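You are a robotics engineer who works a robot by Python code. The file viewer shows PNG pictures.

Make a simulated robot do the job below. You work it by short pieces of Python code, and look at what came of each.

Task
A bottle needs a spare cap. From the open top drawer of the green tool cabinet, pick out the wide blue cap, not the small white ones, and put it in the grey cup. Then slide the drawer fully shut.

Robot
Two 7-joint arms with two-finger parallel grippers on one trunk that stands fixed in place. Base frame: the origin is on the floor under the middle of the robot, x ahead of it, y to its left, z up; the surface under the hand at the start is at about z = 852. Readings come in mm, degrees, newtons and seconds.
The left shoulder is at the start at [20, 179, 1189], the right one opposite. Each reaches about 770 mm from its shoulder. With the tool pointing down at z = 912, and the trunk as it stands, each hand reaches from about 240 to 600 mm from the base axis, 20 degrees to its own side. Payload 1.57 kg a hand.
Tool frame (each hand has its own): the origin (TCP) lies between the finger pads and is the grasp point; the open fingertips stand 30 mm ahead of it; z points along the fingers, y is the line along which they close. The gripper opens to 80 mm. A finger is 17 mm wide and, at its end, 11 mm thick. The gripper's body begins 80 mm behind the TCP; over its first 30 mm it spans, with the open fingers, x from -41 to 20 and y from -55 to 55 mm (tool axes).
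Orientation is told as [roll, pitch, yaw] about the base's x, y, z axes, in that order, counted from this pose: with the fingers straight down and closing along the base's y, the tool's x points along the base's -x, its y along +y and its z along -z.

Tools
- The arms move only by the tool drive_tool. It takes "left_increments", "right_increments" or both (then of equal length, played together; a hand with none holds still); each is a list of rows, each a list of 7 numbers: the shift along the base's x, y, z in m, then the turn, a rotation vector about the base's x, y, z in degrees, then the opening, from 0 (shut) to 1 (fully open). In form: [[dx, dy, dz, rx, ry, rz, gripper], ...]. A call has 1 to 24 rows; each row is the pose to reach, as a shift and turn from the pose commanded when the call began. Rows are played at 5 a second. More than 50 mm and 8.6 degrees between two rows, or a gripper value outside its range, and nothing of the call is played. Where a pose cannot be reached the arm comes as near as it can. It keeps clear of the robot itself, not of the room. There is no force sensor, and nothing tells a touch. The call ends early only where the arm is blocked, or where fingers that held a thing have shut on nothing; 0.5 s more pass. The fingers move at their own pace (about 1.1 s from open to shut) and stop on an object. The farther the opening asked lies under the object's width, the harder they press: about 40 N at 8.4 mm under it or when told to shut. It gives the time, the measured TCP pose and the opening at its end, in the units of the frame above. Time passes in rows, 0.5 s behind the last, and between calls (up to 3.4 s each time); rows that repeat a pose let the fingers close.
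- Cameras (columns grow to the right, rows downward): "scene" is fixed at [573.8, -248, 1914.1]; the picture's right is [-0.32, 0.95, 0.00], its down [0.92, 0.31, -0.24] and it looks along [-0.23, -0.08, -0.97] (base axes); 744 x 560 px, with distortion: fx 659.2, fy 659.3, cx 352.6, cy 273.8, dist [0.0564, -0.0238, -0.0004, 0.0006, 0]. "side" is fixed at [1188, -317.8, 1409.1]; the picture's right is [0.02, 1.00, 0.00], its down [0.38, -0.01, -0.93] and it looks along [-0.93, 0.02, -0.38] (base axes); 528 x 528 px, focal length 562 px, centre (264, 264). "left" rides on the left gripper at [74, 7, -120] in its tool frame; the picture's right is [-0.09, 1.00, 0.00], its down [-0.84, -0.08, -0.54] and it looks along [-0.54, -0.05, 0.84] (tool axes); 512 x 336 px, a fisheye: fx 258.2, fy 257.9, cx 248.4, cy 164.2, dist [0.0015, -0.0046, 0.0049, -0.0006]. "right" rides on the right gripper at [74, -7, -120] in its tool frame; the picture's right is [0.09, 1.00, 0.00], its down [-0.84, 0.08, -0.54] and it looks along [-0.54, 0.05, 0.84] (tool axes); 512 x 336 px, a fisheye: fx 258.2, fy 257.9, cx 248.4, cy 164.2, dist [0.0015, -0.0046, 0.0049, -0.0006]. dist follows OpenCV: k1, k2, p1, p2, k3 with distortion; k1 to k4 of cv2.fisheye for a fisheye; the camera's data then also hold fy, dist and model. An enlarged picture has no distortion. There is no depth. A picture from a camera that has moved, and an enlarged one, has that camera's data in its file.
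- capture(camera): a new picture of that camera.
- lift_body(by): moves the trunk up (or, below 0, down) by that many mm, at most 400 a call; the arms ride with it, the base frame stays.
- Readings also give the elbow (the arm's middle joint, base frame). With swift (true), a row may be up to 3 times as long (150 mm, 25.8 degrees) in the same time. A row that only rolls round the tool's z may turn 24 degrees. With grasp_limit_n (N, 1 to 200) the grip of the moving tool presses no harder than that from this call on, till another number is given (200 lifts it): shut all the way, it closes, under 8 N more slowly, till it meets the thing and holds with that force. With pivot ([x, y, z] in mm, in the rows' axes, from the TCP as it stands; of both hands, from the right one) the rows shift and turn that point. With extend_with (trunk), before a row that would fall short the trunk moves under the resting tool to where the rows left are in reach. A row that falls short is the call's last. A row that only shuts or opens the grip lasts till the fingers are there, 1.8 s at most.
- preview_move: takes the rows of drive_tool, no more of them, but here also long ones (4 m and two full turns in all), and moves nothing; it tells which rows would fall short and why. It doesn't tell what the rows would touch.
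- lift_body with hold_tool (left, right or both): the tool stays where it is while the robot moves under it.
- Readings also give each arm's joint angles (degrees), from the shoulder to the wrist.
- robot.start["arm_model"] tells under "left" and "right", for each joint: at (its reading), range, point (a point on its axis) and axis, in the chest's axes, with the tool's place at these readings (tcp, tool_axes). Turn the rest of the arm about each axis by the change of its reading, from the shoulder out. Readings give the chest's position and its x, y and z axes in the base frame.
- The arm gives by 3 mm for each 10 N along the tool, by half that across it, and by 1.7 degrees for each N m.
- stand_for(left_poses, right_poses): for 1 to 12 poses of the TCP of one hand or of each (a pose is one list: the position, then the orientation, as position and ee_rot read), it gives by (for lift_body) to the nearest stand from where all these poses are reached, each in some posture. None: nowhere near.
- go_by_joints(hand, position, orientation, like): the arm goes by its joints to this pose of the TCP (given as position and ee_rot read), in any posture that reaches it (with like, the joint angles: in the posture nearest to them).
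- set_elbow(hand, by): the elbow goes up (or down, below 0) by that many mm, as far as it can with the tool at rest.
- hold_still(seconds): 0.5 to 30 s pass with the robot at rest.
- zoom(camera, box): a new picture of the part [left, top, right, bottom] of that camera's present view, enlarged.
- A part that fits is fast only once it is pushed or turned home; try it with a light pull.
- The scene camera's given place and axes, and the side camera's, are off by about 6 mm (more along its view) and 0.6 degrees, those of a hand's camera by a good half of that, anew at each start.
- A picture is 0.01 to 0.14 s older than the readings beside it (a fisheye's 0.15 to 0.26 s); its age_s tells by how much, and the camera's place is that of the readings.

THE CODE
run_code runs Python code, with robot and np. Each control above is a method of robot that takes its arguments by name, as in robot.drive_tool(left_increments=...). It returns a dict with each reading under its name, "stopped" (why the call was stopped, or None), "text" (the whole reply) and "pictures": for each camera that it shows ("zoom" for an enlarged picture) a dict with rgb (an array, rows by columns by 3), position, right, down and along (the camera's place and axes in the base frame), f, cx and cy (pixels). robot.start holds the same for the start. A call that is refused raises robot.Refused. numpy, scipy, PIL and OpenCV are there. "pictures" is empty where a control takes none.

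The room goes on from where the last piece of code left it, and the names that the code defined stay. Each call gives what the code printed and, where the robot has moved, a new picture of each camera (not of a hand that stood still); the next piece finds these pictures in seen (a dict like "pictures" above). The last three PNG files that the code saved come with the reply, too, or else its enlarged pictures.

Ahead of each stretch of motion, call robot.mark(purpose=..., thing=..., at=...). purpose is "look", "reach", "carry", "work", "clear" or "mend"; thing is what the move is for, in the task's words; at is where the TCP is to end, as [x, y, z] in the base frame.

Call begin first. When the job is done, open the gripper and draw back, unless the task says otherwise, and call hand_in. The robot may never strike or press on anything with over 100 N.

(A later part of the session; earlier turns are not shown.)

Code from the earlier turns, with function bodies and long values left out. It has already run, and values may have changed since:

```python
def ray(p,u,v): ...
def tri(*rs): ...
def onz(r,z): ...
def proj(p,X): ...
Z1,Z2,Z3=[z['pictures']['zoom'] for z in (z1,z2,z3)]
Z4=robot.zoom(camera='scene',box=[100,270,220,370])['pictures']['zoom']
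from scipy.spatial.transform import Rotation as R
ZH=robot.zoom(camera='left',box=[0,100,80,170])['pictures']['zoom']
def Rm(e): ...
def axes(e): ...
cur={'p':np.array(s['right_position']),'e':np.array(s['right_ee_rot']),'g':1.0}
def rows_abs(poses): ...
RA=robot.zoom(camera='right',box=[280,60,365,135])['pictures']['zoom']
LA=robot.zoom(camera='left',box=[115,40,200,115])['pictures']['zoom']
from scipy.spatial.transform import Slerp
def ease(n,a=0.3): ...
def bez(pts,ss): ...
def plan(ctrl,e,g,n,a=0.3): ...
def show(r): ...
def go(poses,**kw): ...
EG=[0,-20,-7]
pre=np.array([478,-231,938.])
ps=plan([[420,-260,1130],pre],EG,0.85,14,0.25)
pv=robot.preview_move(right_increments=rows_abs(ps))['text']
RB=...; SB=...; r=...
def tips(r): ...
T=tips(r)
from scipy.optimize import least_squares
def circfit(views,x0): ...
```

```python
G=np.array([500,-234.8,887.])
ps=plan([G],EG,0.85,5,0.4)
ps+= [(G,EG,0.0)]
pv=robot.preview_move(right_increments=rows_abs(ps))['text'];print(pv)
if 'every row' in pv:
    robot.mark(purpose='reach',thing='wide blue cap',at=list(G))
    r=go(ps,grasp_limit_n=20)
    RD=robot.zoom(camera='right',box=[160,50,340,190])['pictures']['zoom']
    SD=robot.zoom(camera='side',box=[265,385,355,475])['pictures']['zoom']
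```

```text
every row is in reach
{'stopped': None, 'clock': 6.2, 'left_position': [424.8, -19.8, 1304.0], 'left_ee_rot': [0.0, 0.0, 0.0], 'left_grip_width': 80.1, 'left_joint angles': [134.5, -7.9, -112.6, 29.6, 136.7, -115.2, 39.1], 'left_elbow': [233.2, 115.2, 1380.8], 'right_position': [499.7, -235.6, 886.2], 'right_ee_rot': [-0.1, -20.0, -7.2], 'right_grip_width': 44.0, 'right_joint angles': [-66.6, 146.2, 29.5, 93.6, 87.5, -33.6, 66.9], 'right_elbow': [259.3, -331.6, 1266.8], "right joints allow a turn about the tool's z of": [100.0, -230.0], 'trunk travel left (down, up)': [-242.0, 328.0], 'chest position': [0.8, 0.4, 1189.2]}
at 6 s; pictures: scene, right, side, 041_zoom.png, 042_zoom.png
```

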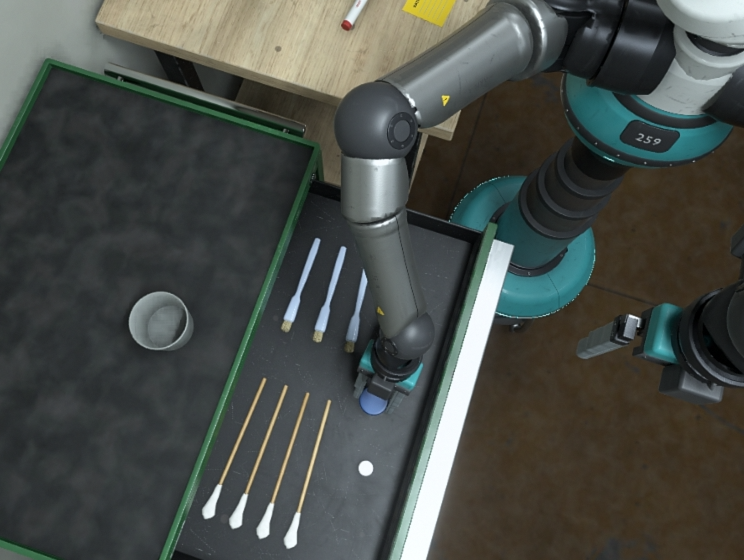

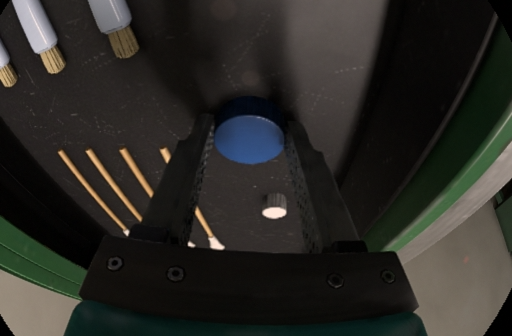

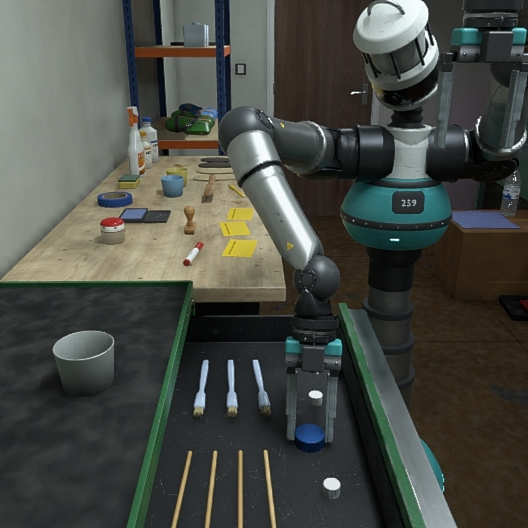

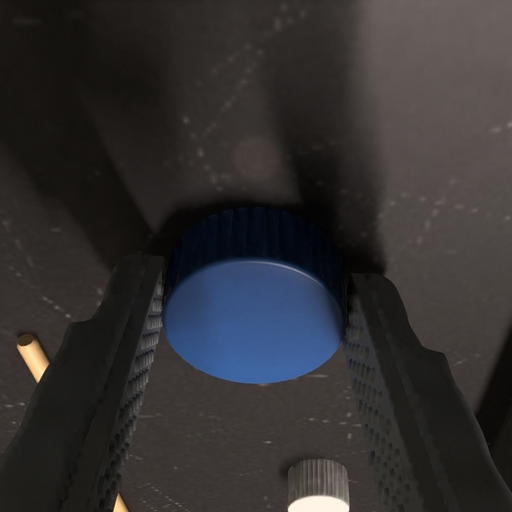

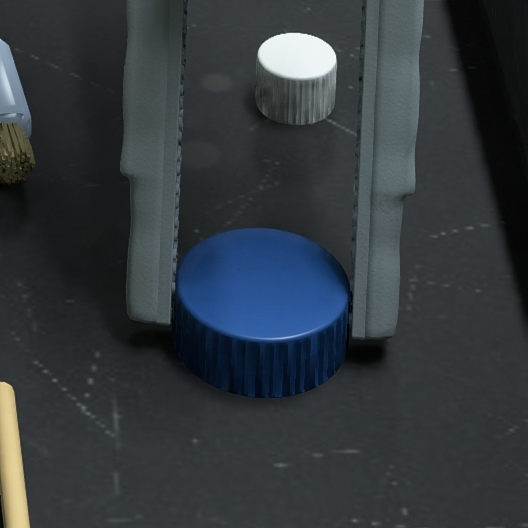

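```python
rG=r
EC=[0,-20,-37]
H=np.array([502,-545,1080.])
ps=plan([[492,-232,1070],[492,-330,1115],H],EC,0.0,16,0.25)
for p,_,_ in ps: print(p.round(0),end=' ')
pv=robot.preview_move(right_increments=rows_abs(ps))['text'];print(pv)
if 'every row' in pv:
    robot.mark(purpose='carry',thing='wide blue cap',at=[504,-546,1040])
    r=go(ps)
    RE=robot.zoom(camera='right',box=[160,40,340,200])['pictures']['zoom']
    SE=robot.zoom(camera='side',box=[30,280,150,400])['pictures']['zoom']
    CE=robot.zoom(camera='scene',box=[100,270,220,370])['pictures']['zoom']
```

```text
[ 500. -235.  889.] [ 499. -235.  901.] [ 498. -236.  926.] [ 497. -241.  961.] [ 496. -251.  996.] [ 495. -268. 1029.] [ 494. -294. 1056.] [ 494. -326. 1074.] [ 495. -361. 1085.] [ 496. -398. 1090.] [ 497. -435. 1091.] [ 499. -472. 1089.] [ 500. -507. 1086.] [ 501. -532. 1082.] [ 502. -543. 1080.] [ 502. -545. 1080.] every row is in reach
{'stopped': None, 'clock': 9.7, 'left_position': [425.0, -19.8, 1304.1], 'left_ee_rot': [0.0, 0.0, 0.0], 'left_grip_width': 80.1, 'left_joint angles': [134.5, -7.8, -112.6, 29.7, 136.7, -115.1, 39.2], 'left_elbow': [231.2, 114.4, 1382.7], 'right_position': [500.7, -544.7, 1080.5], 'right_ee_rot': [0.0, -19.9, -36.8], 'right_grip_width': 44.0, 'right_joint angles': [-57.1, 128.4, 36.4, 44.0, 115.8, -68.2, 20.4], 'right_elbow': [195.6, -395.5, 1277.7], "right joints allow a turn about the tool's z of": [160.0, -190.0], 'trunk travel left (down, up)': [-242.0, 328.0], 'chest position': [0.9, 0.4, 1189.4]}
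at 10 s; pictures: scene, right, side, 046_zoom.png, 047_zoom.png, 048_zoom.png
```

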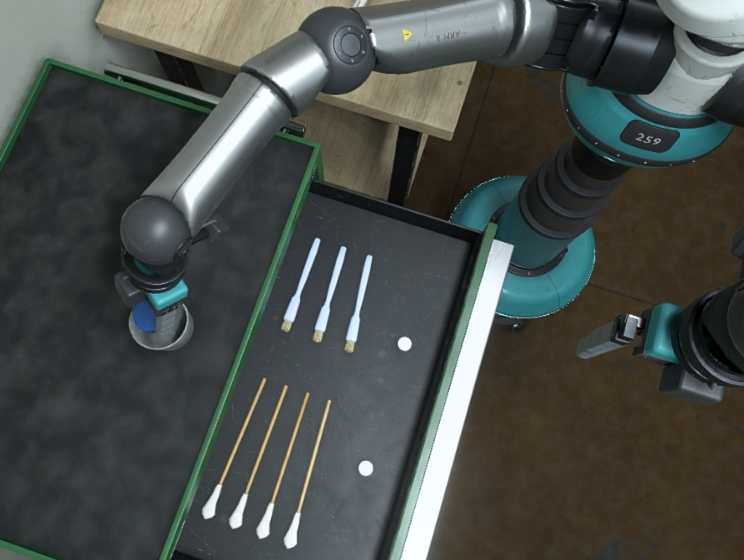

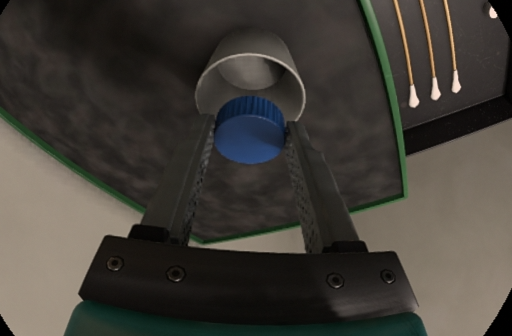

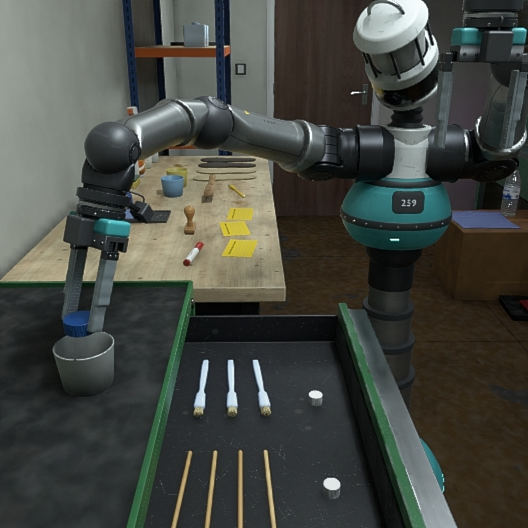

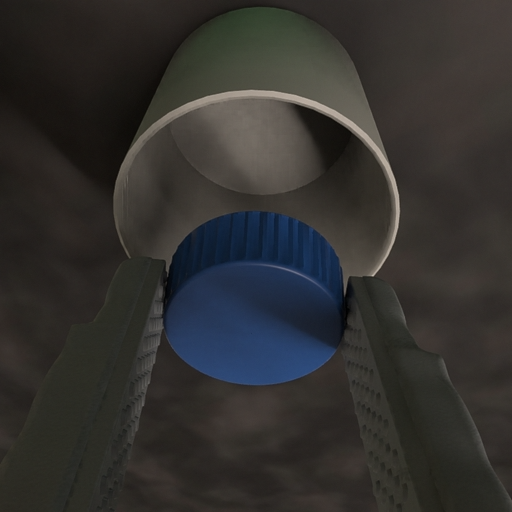

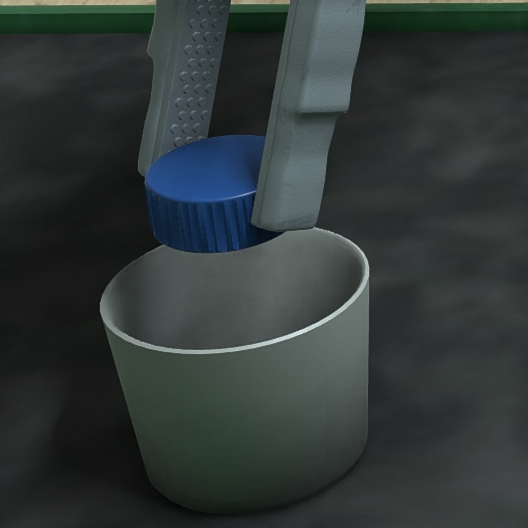

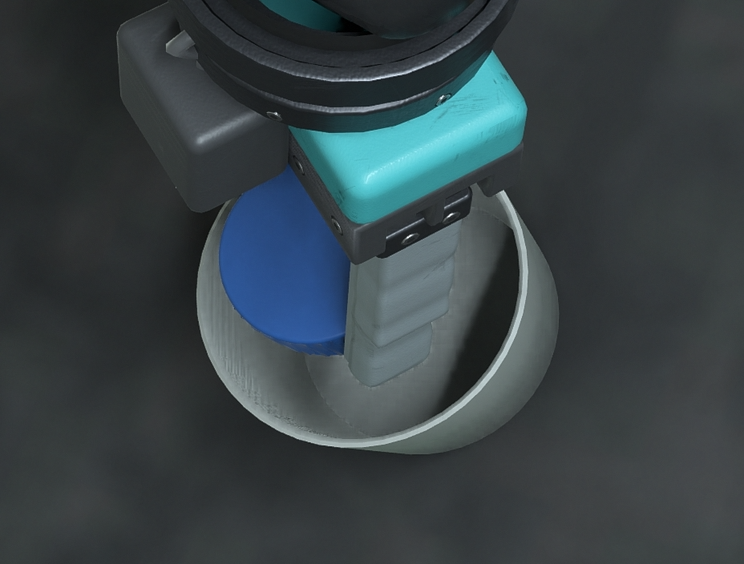

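```python
capf=circfit([(CE,[(219,250),(230,297),(256,329),(305,344),(345,334),(238,200),(288,168)]),(SE,[(146,181),(162,157),(200,141),(245,135),(160,197),(195,202),(250,194)])],[508,-550,1060,22]);print(capf)
cupf=circfit([(Z4,[(197.5,290),(372,122),(527,275),(350,447)]),(Z3,[(109.5,190),(403,150),(215,242),(295,99)])],[510,-552,1016,40]);print(cupf)
print(circfit([(Z4,[(204,290),(372,127),(521,275),(350,440)]),(Z3,[(114,190),(398,150),(215,238),(295,102)])],[510,-552,1016,40]))
# finger's outer front corner of tip
print('tip corner',tri(ray(CE,370,387),ray(SE,272,229)), tri(ray(CE,432,357),ray(SE,316,228)))
A=axes(r['right_ee_rot']);p0=np.array(r['right_position'])
print('kin',p0+A@[-8.5,33,30],p0+A@[8.5,33,30], 'pad centre',p0+A@[0,0,24])
for z in (1016,1020,1024):
    q=np.array([onz(ray(RE,*u),z) for u in [(113,205),(140,133),(250,90),(360,128),(399,210),(376,274),(130,256)]])
    f=least_squares(lambda x:np.hypot(q[:,0]-x[0],q[:,1]-x[1])-x[2],[510,-550,40]);print(z,f.x.round(1),f.fun.round(1))
for z in (955,960,965):
    q=np.array([onz(ray(RE,*u),z) for u in [(171,128),(200,173),(262,194),(320,176),(350,135)]])
    f=least_squares(lambda x:np.hypot(q[:,0]-x[0],q[:,1]-x[1])-x[2],[510,-550,40]);print(z,f.x.round(1),f.fun.round(1))
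for z in (1061,1063,1065):
    q=np.array([onz(ray(RE,*u),z) for u in [(164,320),(255,260),(345,322),(255,385)]])
    f=least_squares(lambda x:np.hypot(q[:,0]-x[0],q[:,1]-x[1])-x[2],[510,-550,40]);print(z,f.x.round(1),f.fun.round(1))
```

```text
(array([ 511.1, -551.9, 1057.9,   21.7]), array([-1.3, -1.6, -0.7,  0.1,  0.4, -0.9, -1.1,  1.5,  1.1,  0.6,  0.3,
        1.8,  0.5, -0.6]))
(array([ 511.1, -552. , 1016.6,   40.1]), array([-1.4, -0.3,  1.3,  0.3,  1.5, -1.4, -0.1,  0.2]))
(array([ 510.9, -552.1, 1016.5,   38.6]), array([-1.4, -0.3,  1.4,  0.4,  1.8, -1.2, -0.5, -0.2]))
tip corner (array([ 535.6, -530.3, 1049.6]), [1.9, 1.9]) (array([ 524.1, -521. , 1043.5]), [1.7, 1.7])
kin [ 535.04416098 -529.18039186 1055.18458237] [ 522.24455156 -519.60506064 1049.39813001] pad centre [ 507.24126201 -549.59348919 1057.93308495]
1016 [ 511.9 -551.5   41.6] [ 0.1  0.6 -0.1 -0.3 -0.2  0.5 -0.5]
1020 [ 509.2 -549.7   40.5] [ 0.1  0.6 -0.2 -0.2 -0.2  0.4 -0.5]
1024 [ 506.5 -547.9   39.4] [ 0.2  0.6 -0.2 -0.3 -0.2  0.4 -0.5]
955 [ 512.5 -551.5   32.9] [-0.   0.2 -0.3  0.2 -0.1]
960 [ 510.1 -550.    32.1] [-0.1  0.2 -0.2  0.2 -0.1]
965 [ 507.7 -548.4   31.3] [-0.   0.1 -0.2  0.2 -0.1]
1061 [ 508.6 -548.4   22.4] [-0.1  0.2 -0.1  0.1]
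1063 [ 506.7 -547.3   22. ] [-0.1  0.2 -0.2  0.1]
1065 [ 504.9 -546.    21.6] [-0.2  0.2 -0.2  0.1]
at 10 s; pictures: none, as the robot has not moved
```

```python
D=np.array([501.5,-545.0,1039.5])
ps=plan([D],EC,0.0,5,0.4)
robot.mark(purpose='carry',thing='wide blue cap',at=list(D))
r=go(ps)
RF=robot.zoom(camera='right',box=[160,40,340,200])['pictures']['zoom']
SF=robot.zoom(camera='side',box=[30,290,140,400])['pictures']['zoom']
CF=robot.zoom(camera='scene',box=[100,270,220,370])['pictures']['zoom']
```

```text
{'stopped': None, 'clock': 11.2, 'left_position': [424.8, -19.8, 1304.0], 'left_ee_rot': [0.0, 0.0, 0.0], 'left_grip_width': 80.1, 'left_joint angles': [134.5, -7.8, -112.6, 29.7, 136.7, -115.1, 39.2], 'left_elbow': [231.2, 114.4, 1382.7], 'right_position': [501.3, -546.3, 1038.9], 'right_ee_rot': [0.1, -19.9, -36.8], 'right_grip_width': 44.0, 'right_joint angles': [-60.3, 126.5, 35.9, 48.1, 114.9, -62.6, 22.8], 'right_elbow': [192.9, -406.3, 1260.6], "right joints allow a turn about the tool's z of": [160.0, -190.0], 'trunk travel left (down, up)': [-242.0, 328.0], 'chest position': [0.8, 0.4, 1189.4]}
at 11 s; pictures: scene, right, side, 051_zoom.png, 052_zoom.png, 053_zoom.png
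```

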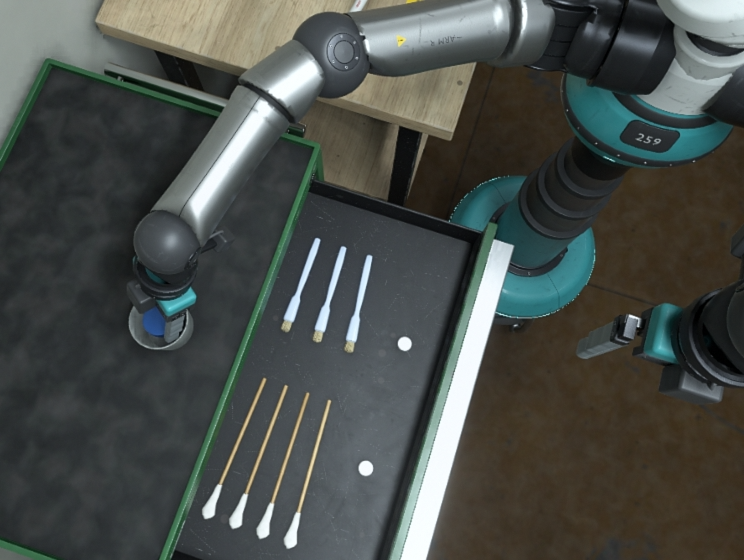

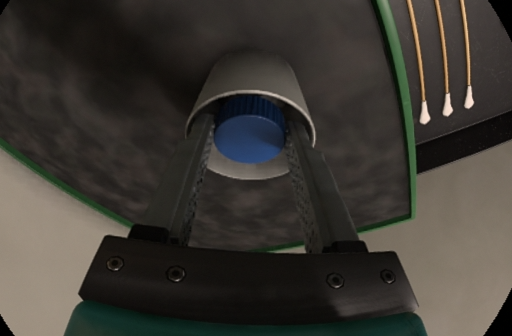

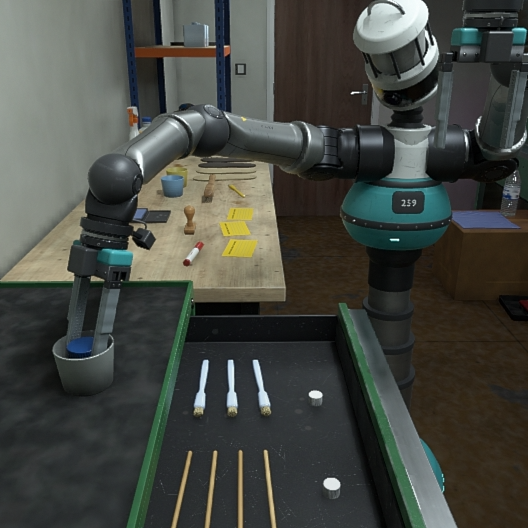

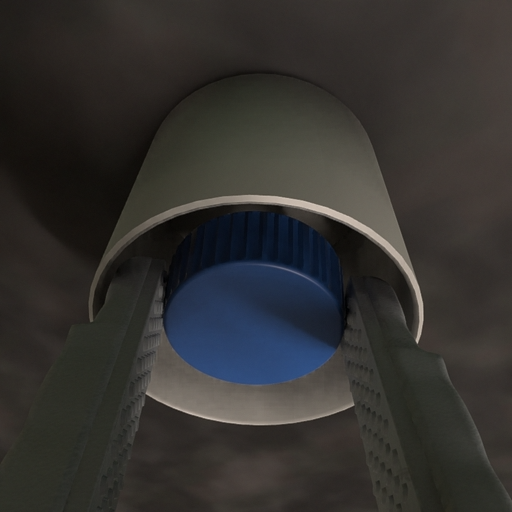

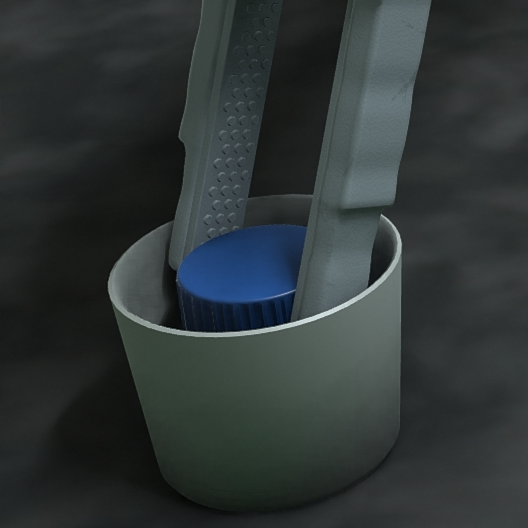

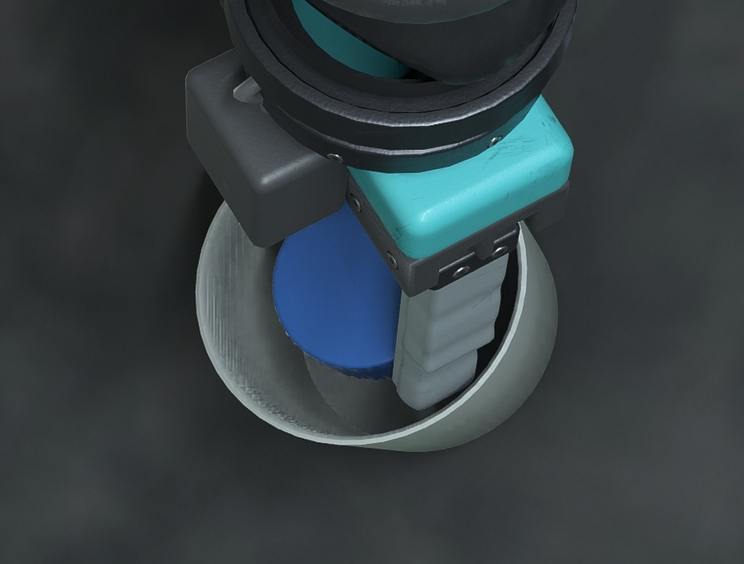

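```python
D2=D+[0.6,0.8,0]
U=np.array([500,-542,1075.])
ps=[(D2,EC,0.595),(D2,EC,0.595)]
for t in ease(5,0.4):
    ps.append((np.r_[D2[:2]+(U-D2)[:2]*t*t,D2[2]+(U[2]-D2[2])*t],EC,0.595))
robot.mark(purpose='clear',thing='wide blue cap',at=list(U))
r=go(ps)
RG=robot.zoom(camera='right',box=[160,20,340,180])['pictures']['zoom']
CG=robot.zoom(camera='scene',box=[100,270,220,370])['pictures']['zoom']
```

```text
{'stopped': None, 'clock': 13.1, 'left_position': [424.7, -19.9, 1304.0], 'left_ee_rot': [0.0, 0.0, 0.0], 'left_grip_width': 80.1, 'left_joint angles': [134.5, -7.8, -112.6, 29.7, 136.6, -115.1, 39.2], 'left_elbow': [231.2, 114.4, 1382.7], 'right_position': [498.8, -541.2, 1074.5], 'right_ee_rot': [0.0, -19.8, -37.1], 'right_grip_width': 46.4, 'right_joint angles': [-56.0, 127.4, 35.8, 47.4, 114.4, -67.2, 22.8], 'right_elbow': [189.4, -399.2, 1276.4], "right joints allow a turn about the tool's z of": [160.0, -190.0], 'trunk travel left (down, up)': [-242.0, 328.0], 'chest position': [0.7, 0.4, 1189.4]}
at 13 s; pictures: scene, right, side, 056_zoom.png, 057_zoom.png
```

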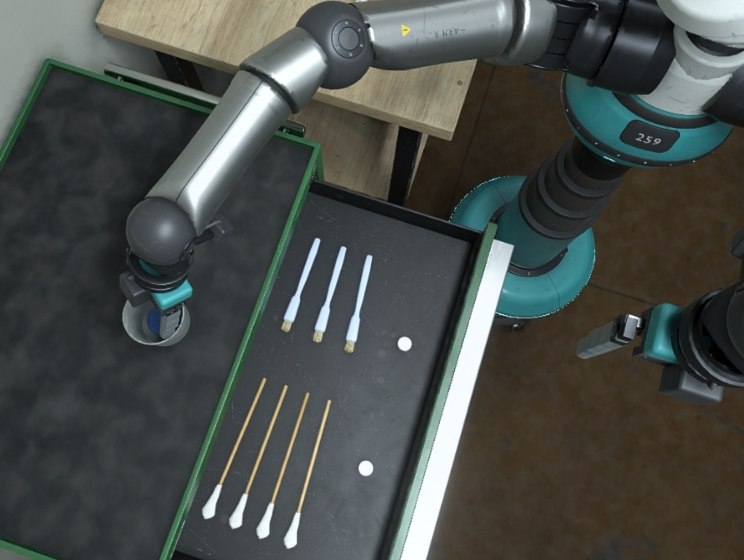

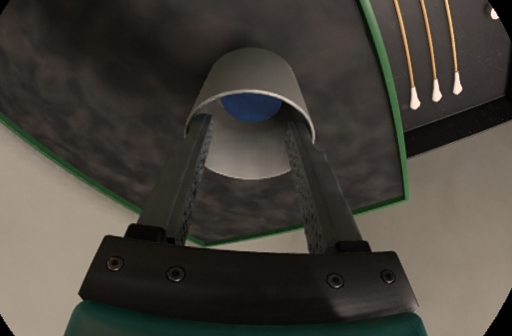

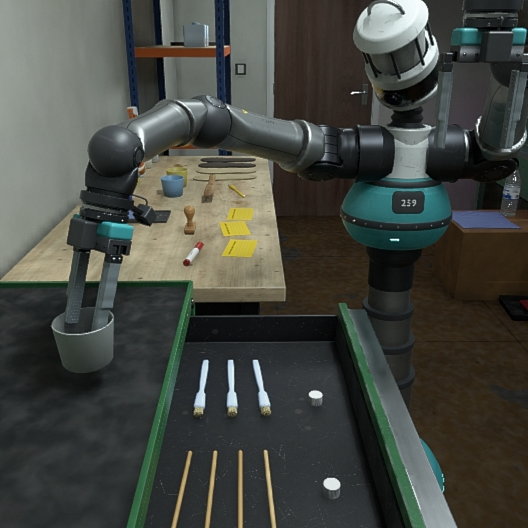

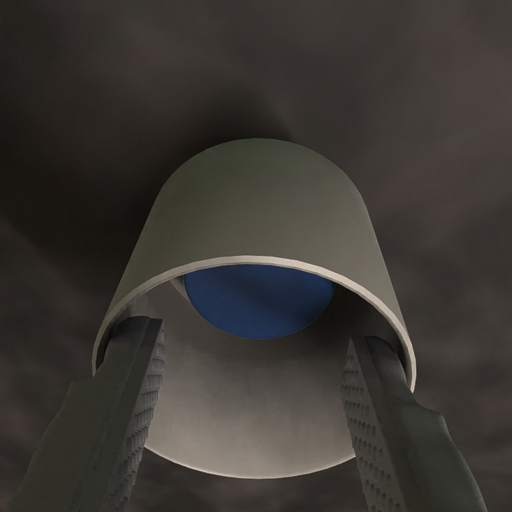

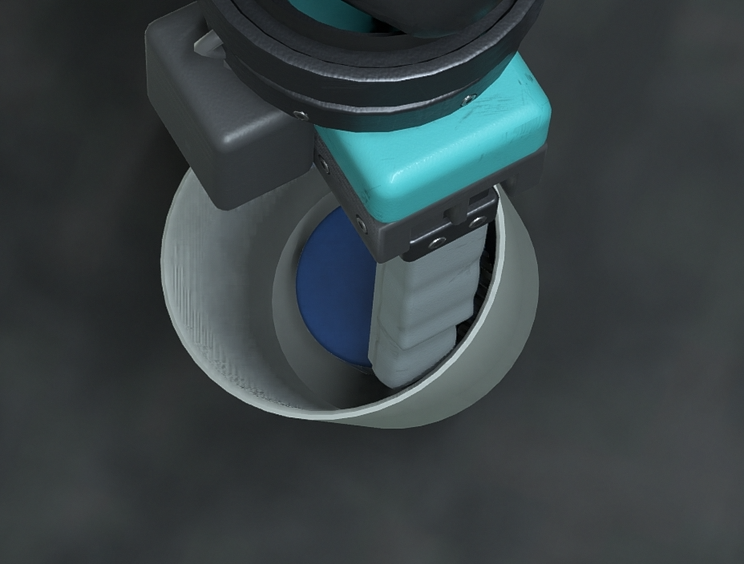

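```python
D3=np.array([501.8,-544.5,1039.2])
ps=plan([D3],EC,0.595,6,0.4)+[(D3,EC,0.595),(D3,EC,0.35)]
robot.mark(purpose='mend',thing='grey cup',at=list(D3))
r=go(ps)
SG=robot.zoom(camera='side',box=[30,310,140,420])['pictures']['zoom']
CG=robot.zoom(camera='scene',box=[100,270,220,370])['pictures']['zoom']
```

```text
{'stopped': None, 'clock': 15.4, 'left_position': [424.8, -19.8, 1304.0], 'left_ee_rot': [0.0, 0.0, 0.0], 'left_grip_width': 80.1, 'left_joint angles': [134.5, -7.8, -112.6, 29.7, 136.6, -115.1, 39.2], 'left_elbow': [231.2, 114.4, 1382.7], 'right_position': [501.2, -543.9, 1038.1], 'right_ee_rot': [-0.1, -20.0, -37.2], 'right_grip_width': 27.9, 'right_joint angles': [-60.2, 126.4, 36.0, 48.4, 114.6, -62.7, 23.5], 'right_elbow': [192.9, -403.3, 1261.4], "right joints allow a turn about the tool's z of": [160.0, -190.0], 'trunk travel left (down, up)': [-242.0, 328.0], 'chest position': [0.8, 0.4, 1189.4]}
at 15 s; pictures: scene, right, side, 060_zoom.png, 061_zoom.png
```

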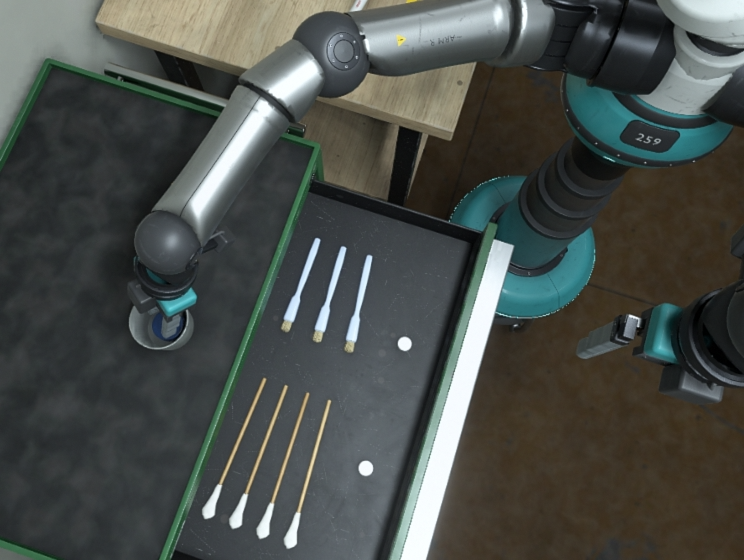

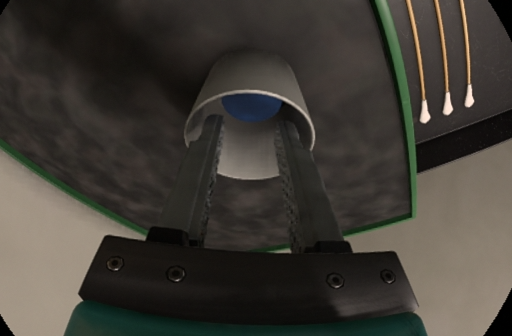

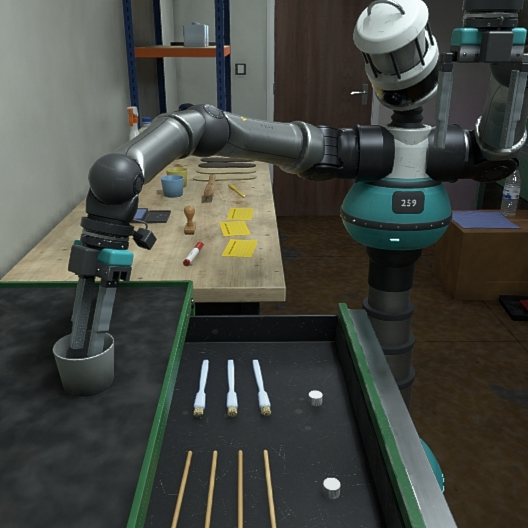

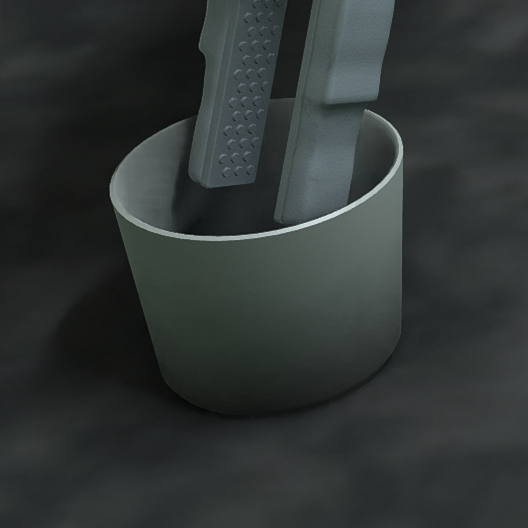

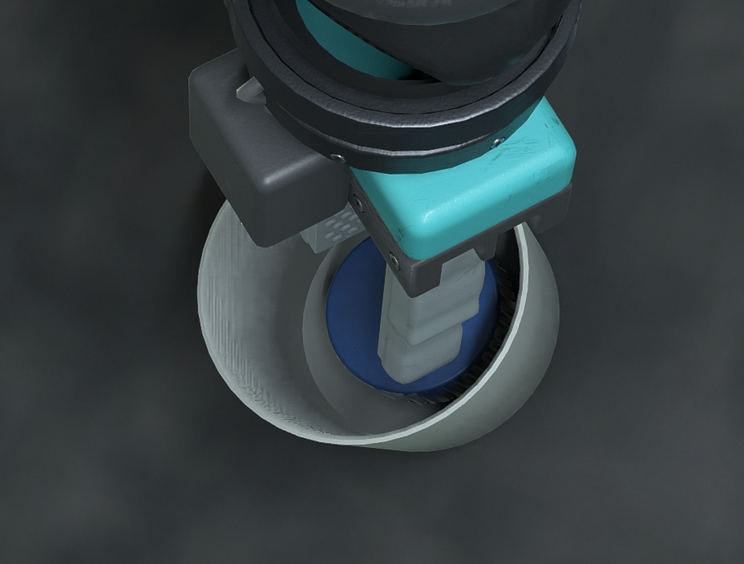

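```python
from scipy.interpolate import PchipInterpolator
def through(pts,ss):
    pts=np.array(pts,float);u=np.r_[0,np.cumsum(np.linalg.norm(np.diff(pts,axis=0),axis=1))]
    q=PchipInterpolator(u,pts)(np.linspace(0,u[-1],800));L=np.r_[0,np.cumsum(np.linalg.norm(np.diff(q,axis=0),axis=1))];L/=L[-1]
    return np.stack([np.interp(ss,L,q[:,i]) for i in range(3)],1)
EP=[0,-20,0]
B=np.array([505,-64,930.])
ss=ease(22,0.28)
pp=through([cur['p'],[501,-543,1072],[501,-480,1088],[504,-170,1015],[505,-85,982],[505,-64,950],B],ss)
sl=Slerp([0,1],R.concatenate([Rm(cur['e']),Rm(EP)]))
psT=[(p,sl(np.clip((t-0.06)/0.8,0,1)),float(0.35*(1-np.clip((t-0.1)/0.4,0,1)))) for p,t in zip(pp,ss)]
for p,_,g in psT: print(p.round(0),round(g,2),end=' | ')
print(np.linalg.norm(np.diff(pp,axis=0),axis=1).max())
print(robot.preview_move(right_increments=rows_abs(psT))['text'])
print(robot.preview_move(right_increments=rows_abs(psT[1::2]+[([505,y,930],EP,0) for y in range(-100,-421,-40)]))['text'])
```

```text
[ 502. -544. 1040.] 0.35 | [ 502. -544. 1045.] 0.35 | [ 501. -544. 1058.] 0.35 | [ 501. -538. 1077.] 0.35 | [ 501. -509. 1085.] 0.33 | [ 501. -474. 1088.] 0.28 | [ 501. -438. 1086.] 0.22 | [ 501. -403. 1081.] 0.17 | [ 502. -367. 1074.] 0.11 | [ 502. -332. 1065.] 0.05 | [ 502. -298. 1056.] 0.0 | [ 503. -263. 1045.] 0.0 | [ 503. -229. 1034.] 0.0 | [ 504. -195. 1023.] 0.0 | [ 504. -160. 1012.] 0.0 | [ 505. -126. 1002.] 0.0 | [505. -94. 988.] 0.0 | [505. -72. 968.] 0.0 | [505. -64. 949.] 0.0 | [505. -64. 936.] 0.0 | [505. -64. 931.] 0.0 | [505. -64. 930.] 0.0 | 36.01591638246983
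right hand would fall short: row 17, 18, 19, 20, 21, 22 (row 17: joint 1, 2 at its end (1 is at the shoulder); short by 36.0 mm and 2.0 degrees; another posture of the arm reaches the last pose; with extend_with the robot looks for a place from which the rows are in reach)
right hand would fall short: row 9, 10, 11, 12, 13 (row 9: joint 1, 2 at its end (1 is at the shoulder); short by 65.0 mm and 2.0 degrees; another posture of the arm reaches the last pose; with extend_with the robot looks for a place from which the rows are in reach)
at 15 s; pictures: scene, side
```

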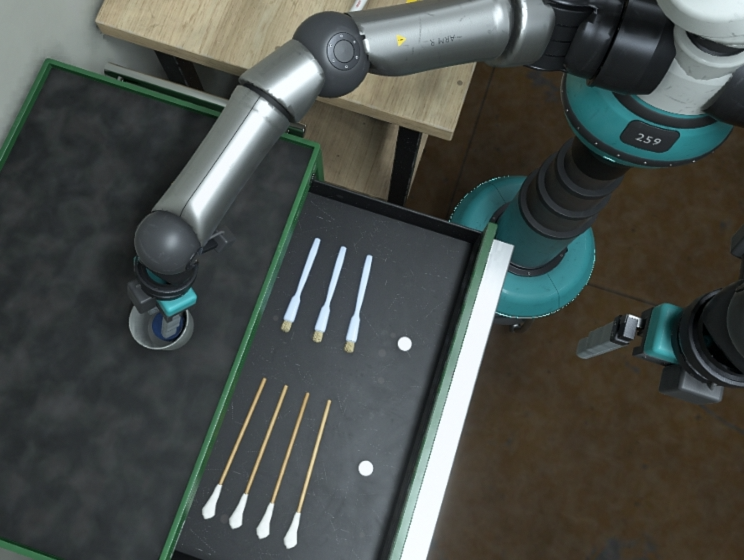

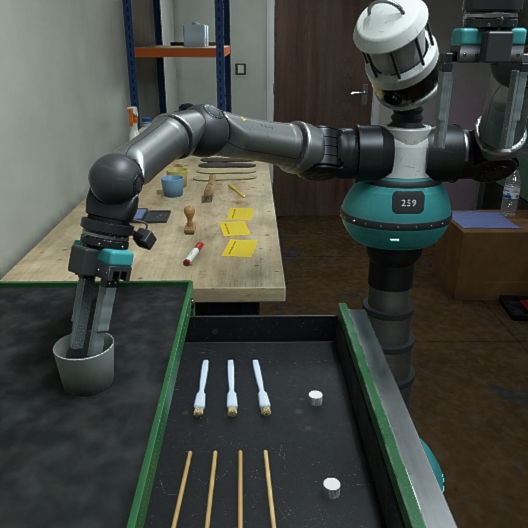

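```python
for x,e in [(460,[0,-20,0]),(460,[0,-35,0]),(505,[15,-20,0]),(460,[15,-20,0]),(420,[10,-20,0]),(440,[10,0,0])]:
    ps=[([501,-543,1080],EC,.35),([x,-300,1060],e,0),([x,-85,985],e,0),([x,-70,935],e,0),([x,-200,935],e,0),([x,-410,935],e,0)]
    print(x,e,robot.preview_move(right_increments=rows_abs(ps))['text'][:140])
curL={'p':np.array([424.8,-20,1304.1]),'e':np.zeros(3)}
def rowsL(poses):
    out=[]
    for p,e,g in poses:
        rr=e if isinstance(e,R) else Rm(e)
        out.append([float(x) for x in [*((np.array(p)-curL['p'])/1000),*(rr*Rm(curL['e']).inv()).as_rotvec(degrees=True),g]])
    return out
for x,e in [(425,[-50,-20,0]),(425,[0,-55,-55]),(425,[0,-55,-90]),(380,[0,-45,-60]),(460,[0,-65,-55])]:
    ps=[([x,-20,1100],e,0),([x,-40,935],e,0),([x,-200,935],e,0),([x,-385,935],e,0)]
    print('L',x,e,robot.preview_move(left_increments=rowsL(ps))['text'][:140])
```

```text
460 [0, -20, 0] right hand would fall short: row 3, 4, 5 (row 3: joint 1, 2 at its end (1 is at the shoulder); short by 13.0 mm and 0.0 degrees; another pos
460 [0, -35, 0] right hand would fall short: row 3, 4, 5 (row 3: joint 1, 2 at its end (1 is at the shoulder); short by 5.0 mm and 0.0 degrees; another post
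505 [15, -20, 0] right hand would fall short: row 4, 5 (row 4: joint 1, 2 at its end (1 is at the shoulder); short by 51.0 mm and 0.0 degrees; another postur
460 [15, -20, 0] right hand would fall short: row 4 (row 4: joint 1, 2 at its end (1 is at the shoulder); short by 10.0 mm and 0.0 degrees; another posture o
420 [10, -20, 0] right hand would fall short: row 4 (row 4: joint 1, 2 at its end (1 is at the shoulder); short by 4.0 mm and 0.0 degrees; another posture of
440 [10, 0, 0] right hand would fall short: row 3, 4, 5 (row 3: joint 1, 2 at its end (1 is at the shoulder); short by 12.0 mm and 0.0 degrees; another pos
L 425 [-50, -20, 0] left hand would fall short: row 4 (row 4: joint 2 at its end (1 is at the shoulder); short by 20.0 mm and 0.0 degrees; no clear posture reac
L 425 [0, -55, -55] left hand would fall short: row 4 (row 4: joint 2 at its end (1 is at the shoulder); short by 23.0 mm and 0.0 degrees; no clear posture reac
L 425 [0, -55, -90] left hand would fall short: row 4 (row 4: joint 2 at its end (1 is at the shoulder); short by 39.0 mm and 0.0 degrees; no clear posture reac
L 380 [0, -45, -60] left hand would fall short: row 4 (row 4: joint 2 at its end (1 is at the shoulder); short by 28.0 mm and 0.0 degrees; no clear posture reac
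L 460 [0, -65, -55] left hand would fall short: row 4 (row 4: joint 2 at its end (1 is at the shoulder); short by 22.0 mm and 0.0 degrees; no clear posture reac
at 15 s; pictures: scene, side
```

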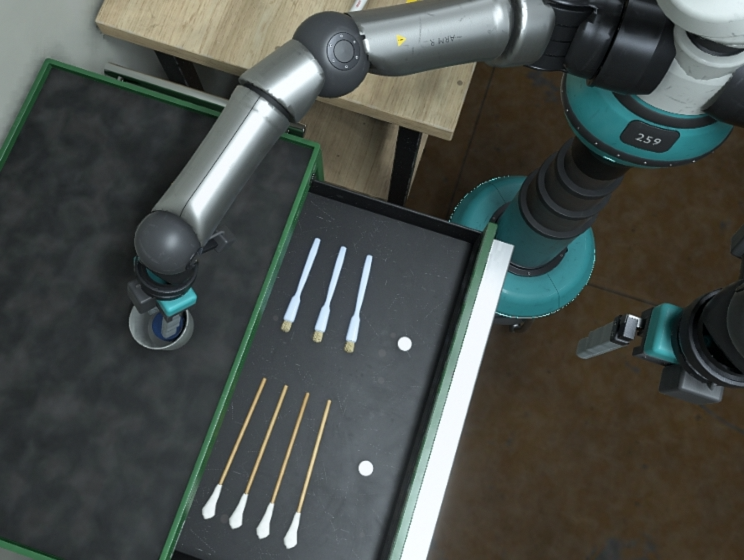

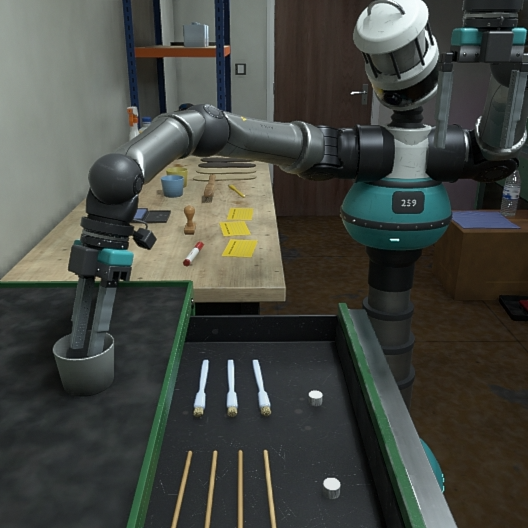

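```python
def transit(x,e,z=928,y=-68):
    B=np.array([x,y,z],float)
    ss=ease(22,0.28)
    pp=through([cur['p'],[501,-543,1072],[494,-480,1088],[x+12,-170,1015],[x,y-20,980],[x,y,z+20],B],ss)
    sl=Slerp([0,1],R.concatenate([Rm(cur['e']),Rm(e)]))
    return [(p,sl(np.clip((t-0.07)/0.75,0,1)),float(0.35*(1-np.clip((t-0.1)/0.4,0,1)))) for p,t in zip(pp,ss)]
for x,e in [(430,[0,-30,0]),(410,[0,-30,0]),(390,[0,-30,0]),(430,[0,-35,0]),(430,[8,-30,0]),(450,[12,-30,0]),(440,[12,-25,0]),(420,[8,-30,0])]:
    print(x,e,robot.preview_move(right_increments=rows_abs(transit(x,e)))['text'][:140])
```

```text
430 [0, -30, 0] right hand would fall short: row 18, 19, 20, 21, 22 (row 18: joint 1, 2 at its end (1 is at the shoulder); short by 13.0 mm and 0.0 degrees;
410 [0, -30, 0] right hand would fall short: row 18, 19, 20, 21, 22 (row 18: joint 1, 2 at its end (1 is at the shoulder); short by 9.0 mm and 0.0 degrees; 
390 [0, -30, 0] right hand would fall short: row 18, 19, 20, 21, 22 (row 18: joint 1, 2 at its end (1 is at the shoulder); short by 6.0 mm and 0.0 degrees; 
430 [0, -35, 0] right hand would fall short: row 18, 19, 20, 21, 22 (row 18: joint 1, 2 at its end (1 is at the shoulder); short by 15.0 mm and 0.0 degrees;
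430 [8, -30, 0] right hand would fall short: row 19, 20, 21, 22 (row 19: joint 1, 2 at its end (1 is at the shoulder); short by 7.0 mm and 0.0 degrees; anot
450 [12, -30, 0] right hand would fall short: row 20, 21, 22 (row 20: joint 1, 2 at its end (1 is at the shoulder); short by 14.0 mm and 0.0 degrees; another
440 [12, -25, 0] right hand would fall short: row 20, 21, 22 (row 20: joint 1, 2 at its end (1 is at the shoulder); short by 8.0 mm and 0.0 degrees; another 
420 [8, -30, 0] right hand would fall short: row 19, 20, 21, 22 (row 19: joint 1, 2 at its end (1 is at the shoulder); short by 4.0 mm and 0.0 degrees; anot
at 15 s; pictures: scene, side
```

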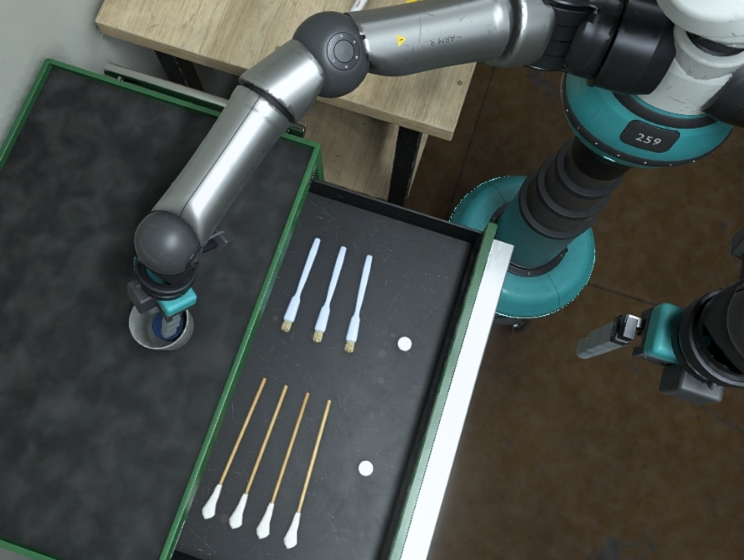

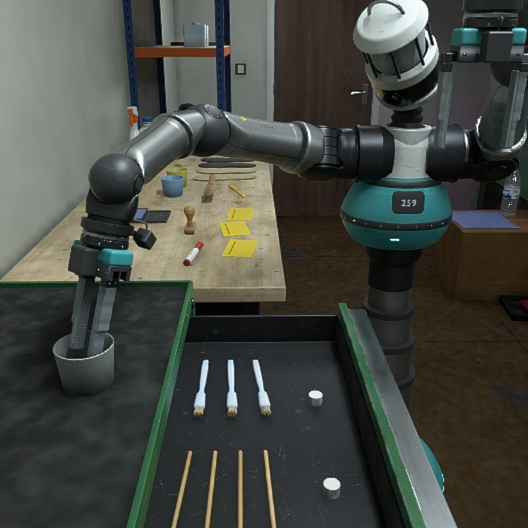

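```python
EB=[20,-25,0]
psT=transit(420,EB,z=924,y=-70)
pv=robot.preview_move(right_increments=rows_abs(psT))['text'];print(pv)
push=[([420,y,924],[20*np.clip((y+340)/240,0,1),-25,0],0) for y in range(-100,-421,-40)]
pv2=robot.preview_move(right_increments=rows_abs(psT[1::2]+push))['text'];print(pv2)
if 'every row' in pv and 'every row' in pv2:
    robot.mark(purpose='reach',thing='top drawer',at=[420,-70,924])
    r=go(psT)
    SH=robot.zoom(camera='side',box=[340,320,450,430])['pictures']['zoom']
    CH=robot.zoom(camera='scene',box=[270,130,370,210])['pictures']['zoom']
```

```text
every row is in reach
every row is in reach
{'stopped': None, 'clock': 20.2, 'left_position': [424.8, -19.9, 1304.1], 'left_ee_rot': [0.0, 0.0, 0.0], 'left_grip_width': 80.1, 'left_joint angles': [134.5, -7.8, -112.5, 29.8, 136.6, -115.0, 39.2], 'left_elbow': [231.4, 116.1, 1382.1], 'right_position': [421.0, -69.7, 923.5], 'right_ee_rot': [19.9, -24.8, 0.2], 'right_grip_width': 0.4, 'right_joint angles': [-66.7, 143.2, 42.0, 119.5, 56.4, -30.0, 96.8], 'right_elbow': [253.7, -339.2, 1269.2], "right joints allow a turn about the tool's z of": [70.0, -270.0], 'trunk travel left (down, up)': [-242.0, 328.0], 'chest position': [0.8, 0.3, 1189.6]}
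at 20 s; pictures: scene, right, side, 090_zoom.png, 091_zoom.png
```

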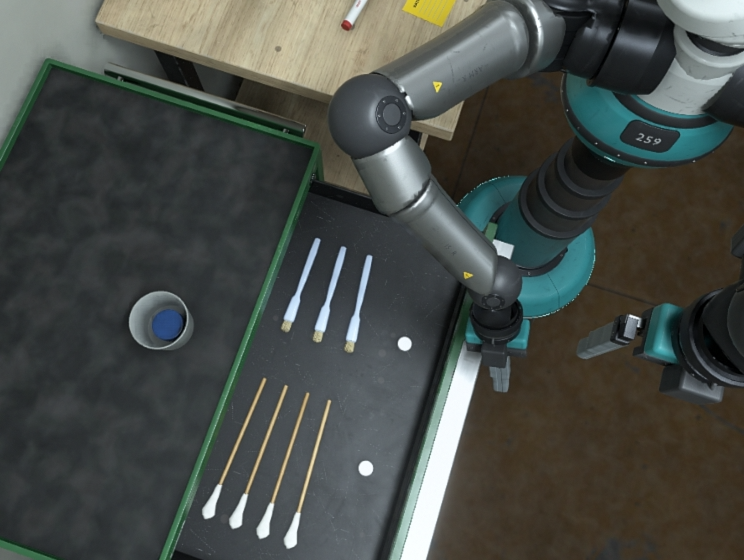

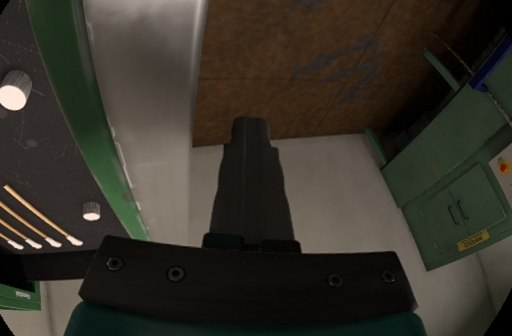

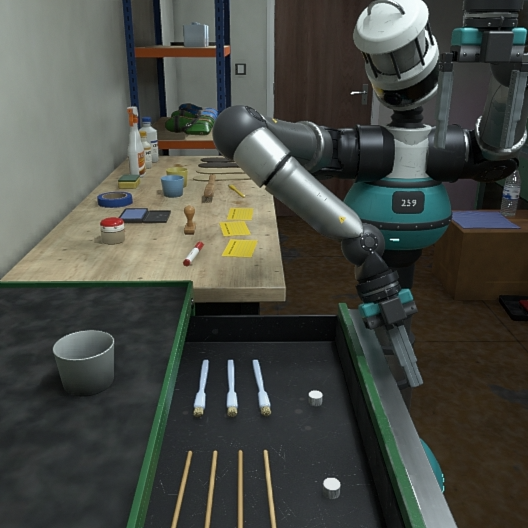

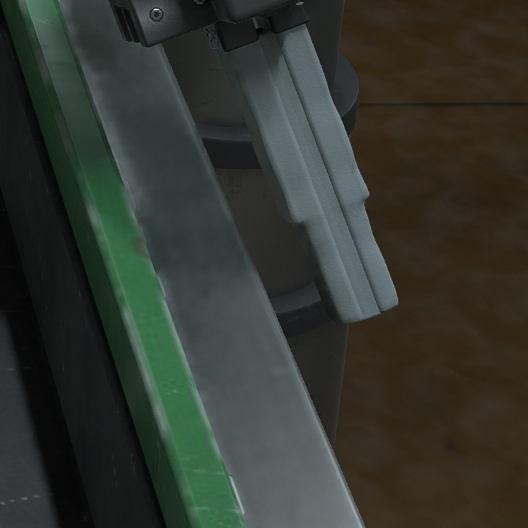

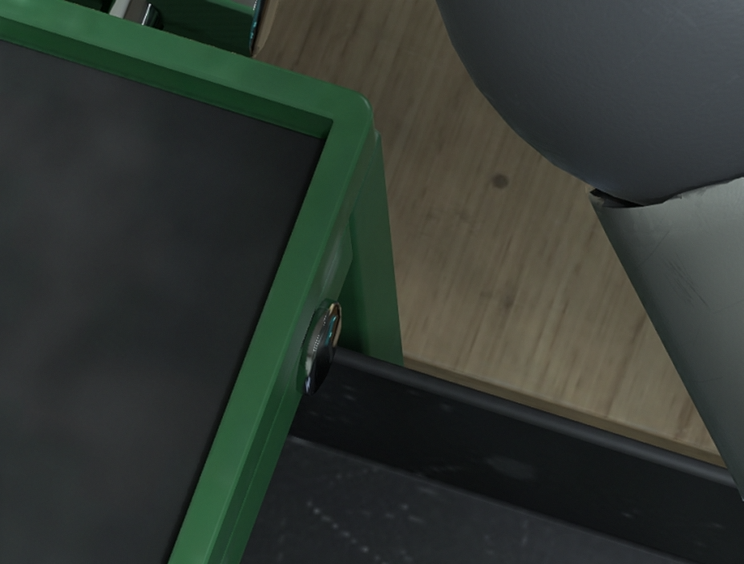

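```python
ps=[]
for t in ease(22,0.3):
    y=-70+(-362+70)*t
    k=np.clip((y+330)/230,0,1)
    ps.append((np.array([420,y,924+2*(1-k)]),[20*k,-25,0],0.0))
pv=robot.preview_move(right_increments=rows_abs(ps))['text'];print(pv)
if 'every row' in pv:
    robot.mark(purpose='work',thing='top drawer',at=[420,-390,926])
    r=go(ps)
    SI=robot.zoom(camera='side',box=[150,270,280,400])['pictures']['zoom']
    CI=robot.zoom(camera='scene',box=[150,460,280,560])['pictures']['zoom']
    RI=robot.zoom(camera='right',box=[60,20,300,240])['pictures']['zoom']
```

```text
every row is in reach
{'stopped': None, 'clock': 24.7, 'left_position': [424.9, -19.5, 1304.0], 'left_ee_rot': [0.0, 0.0, 0.0], 'left_grip_width': 80.1, 'left_joint angles': [134.5, -7.6, -112.5, 30.2, 136.6, -114.9, 39.3], 'left_elbow': [233.7, 114.7, 1382.0], 'right_position': [418.6, -359.4, 924.9], 'right_ee_rot': [0.3, -24.9, -0.2], 'right_grip_width': 0.4, 'right_joint angles': [-38.2, 126.3, 0.1, 110.1, 82.0, -21.6, 48.3], 'right_elbow': [149.5, -410.2, 1309.0], "right joints allow a turn about the tool's z of": [130.0, -360.0], 'trunk travel left (down, up)': [-242.0, 328.0], 'chest position': [-0.6, -0.5, 1190.3]}
at 25 s; pictures: scene, right, side, 095_zoom.png, 096_zoom.png, 097_zoom.png
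```

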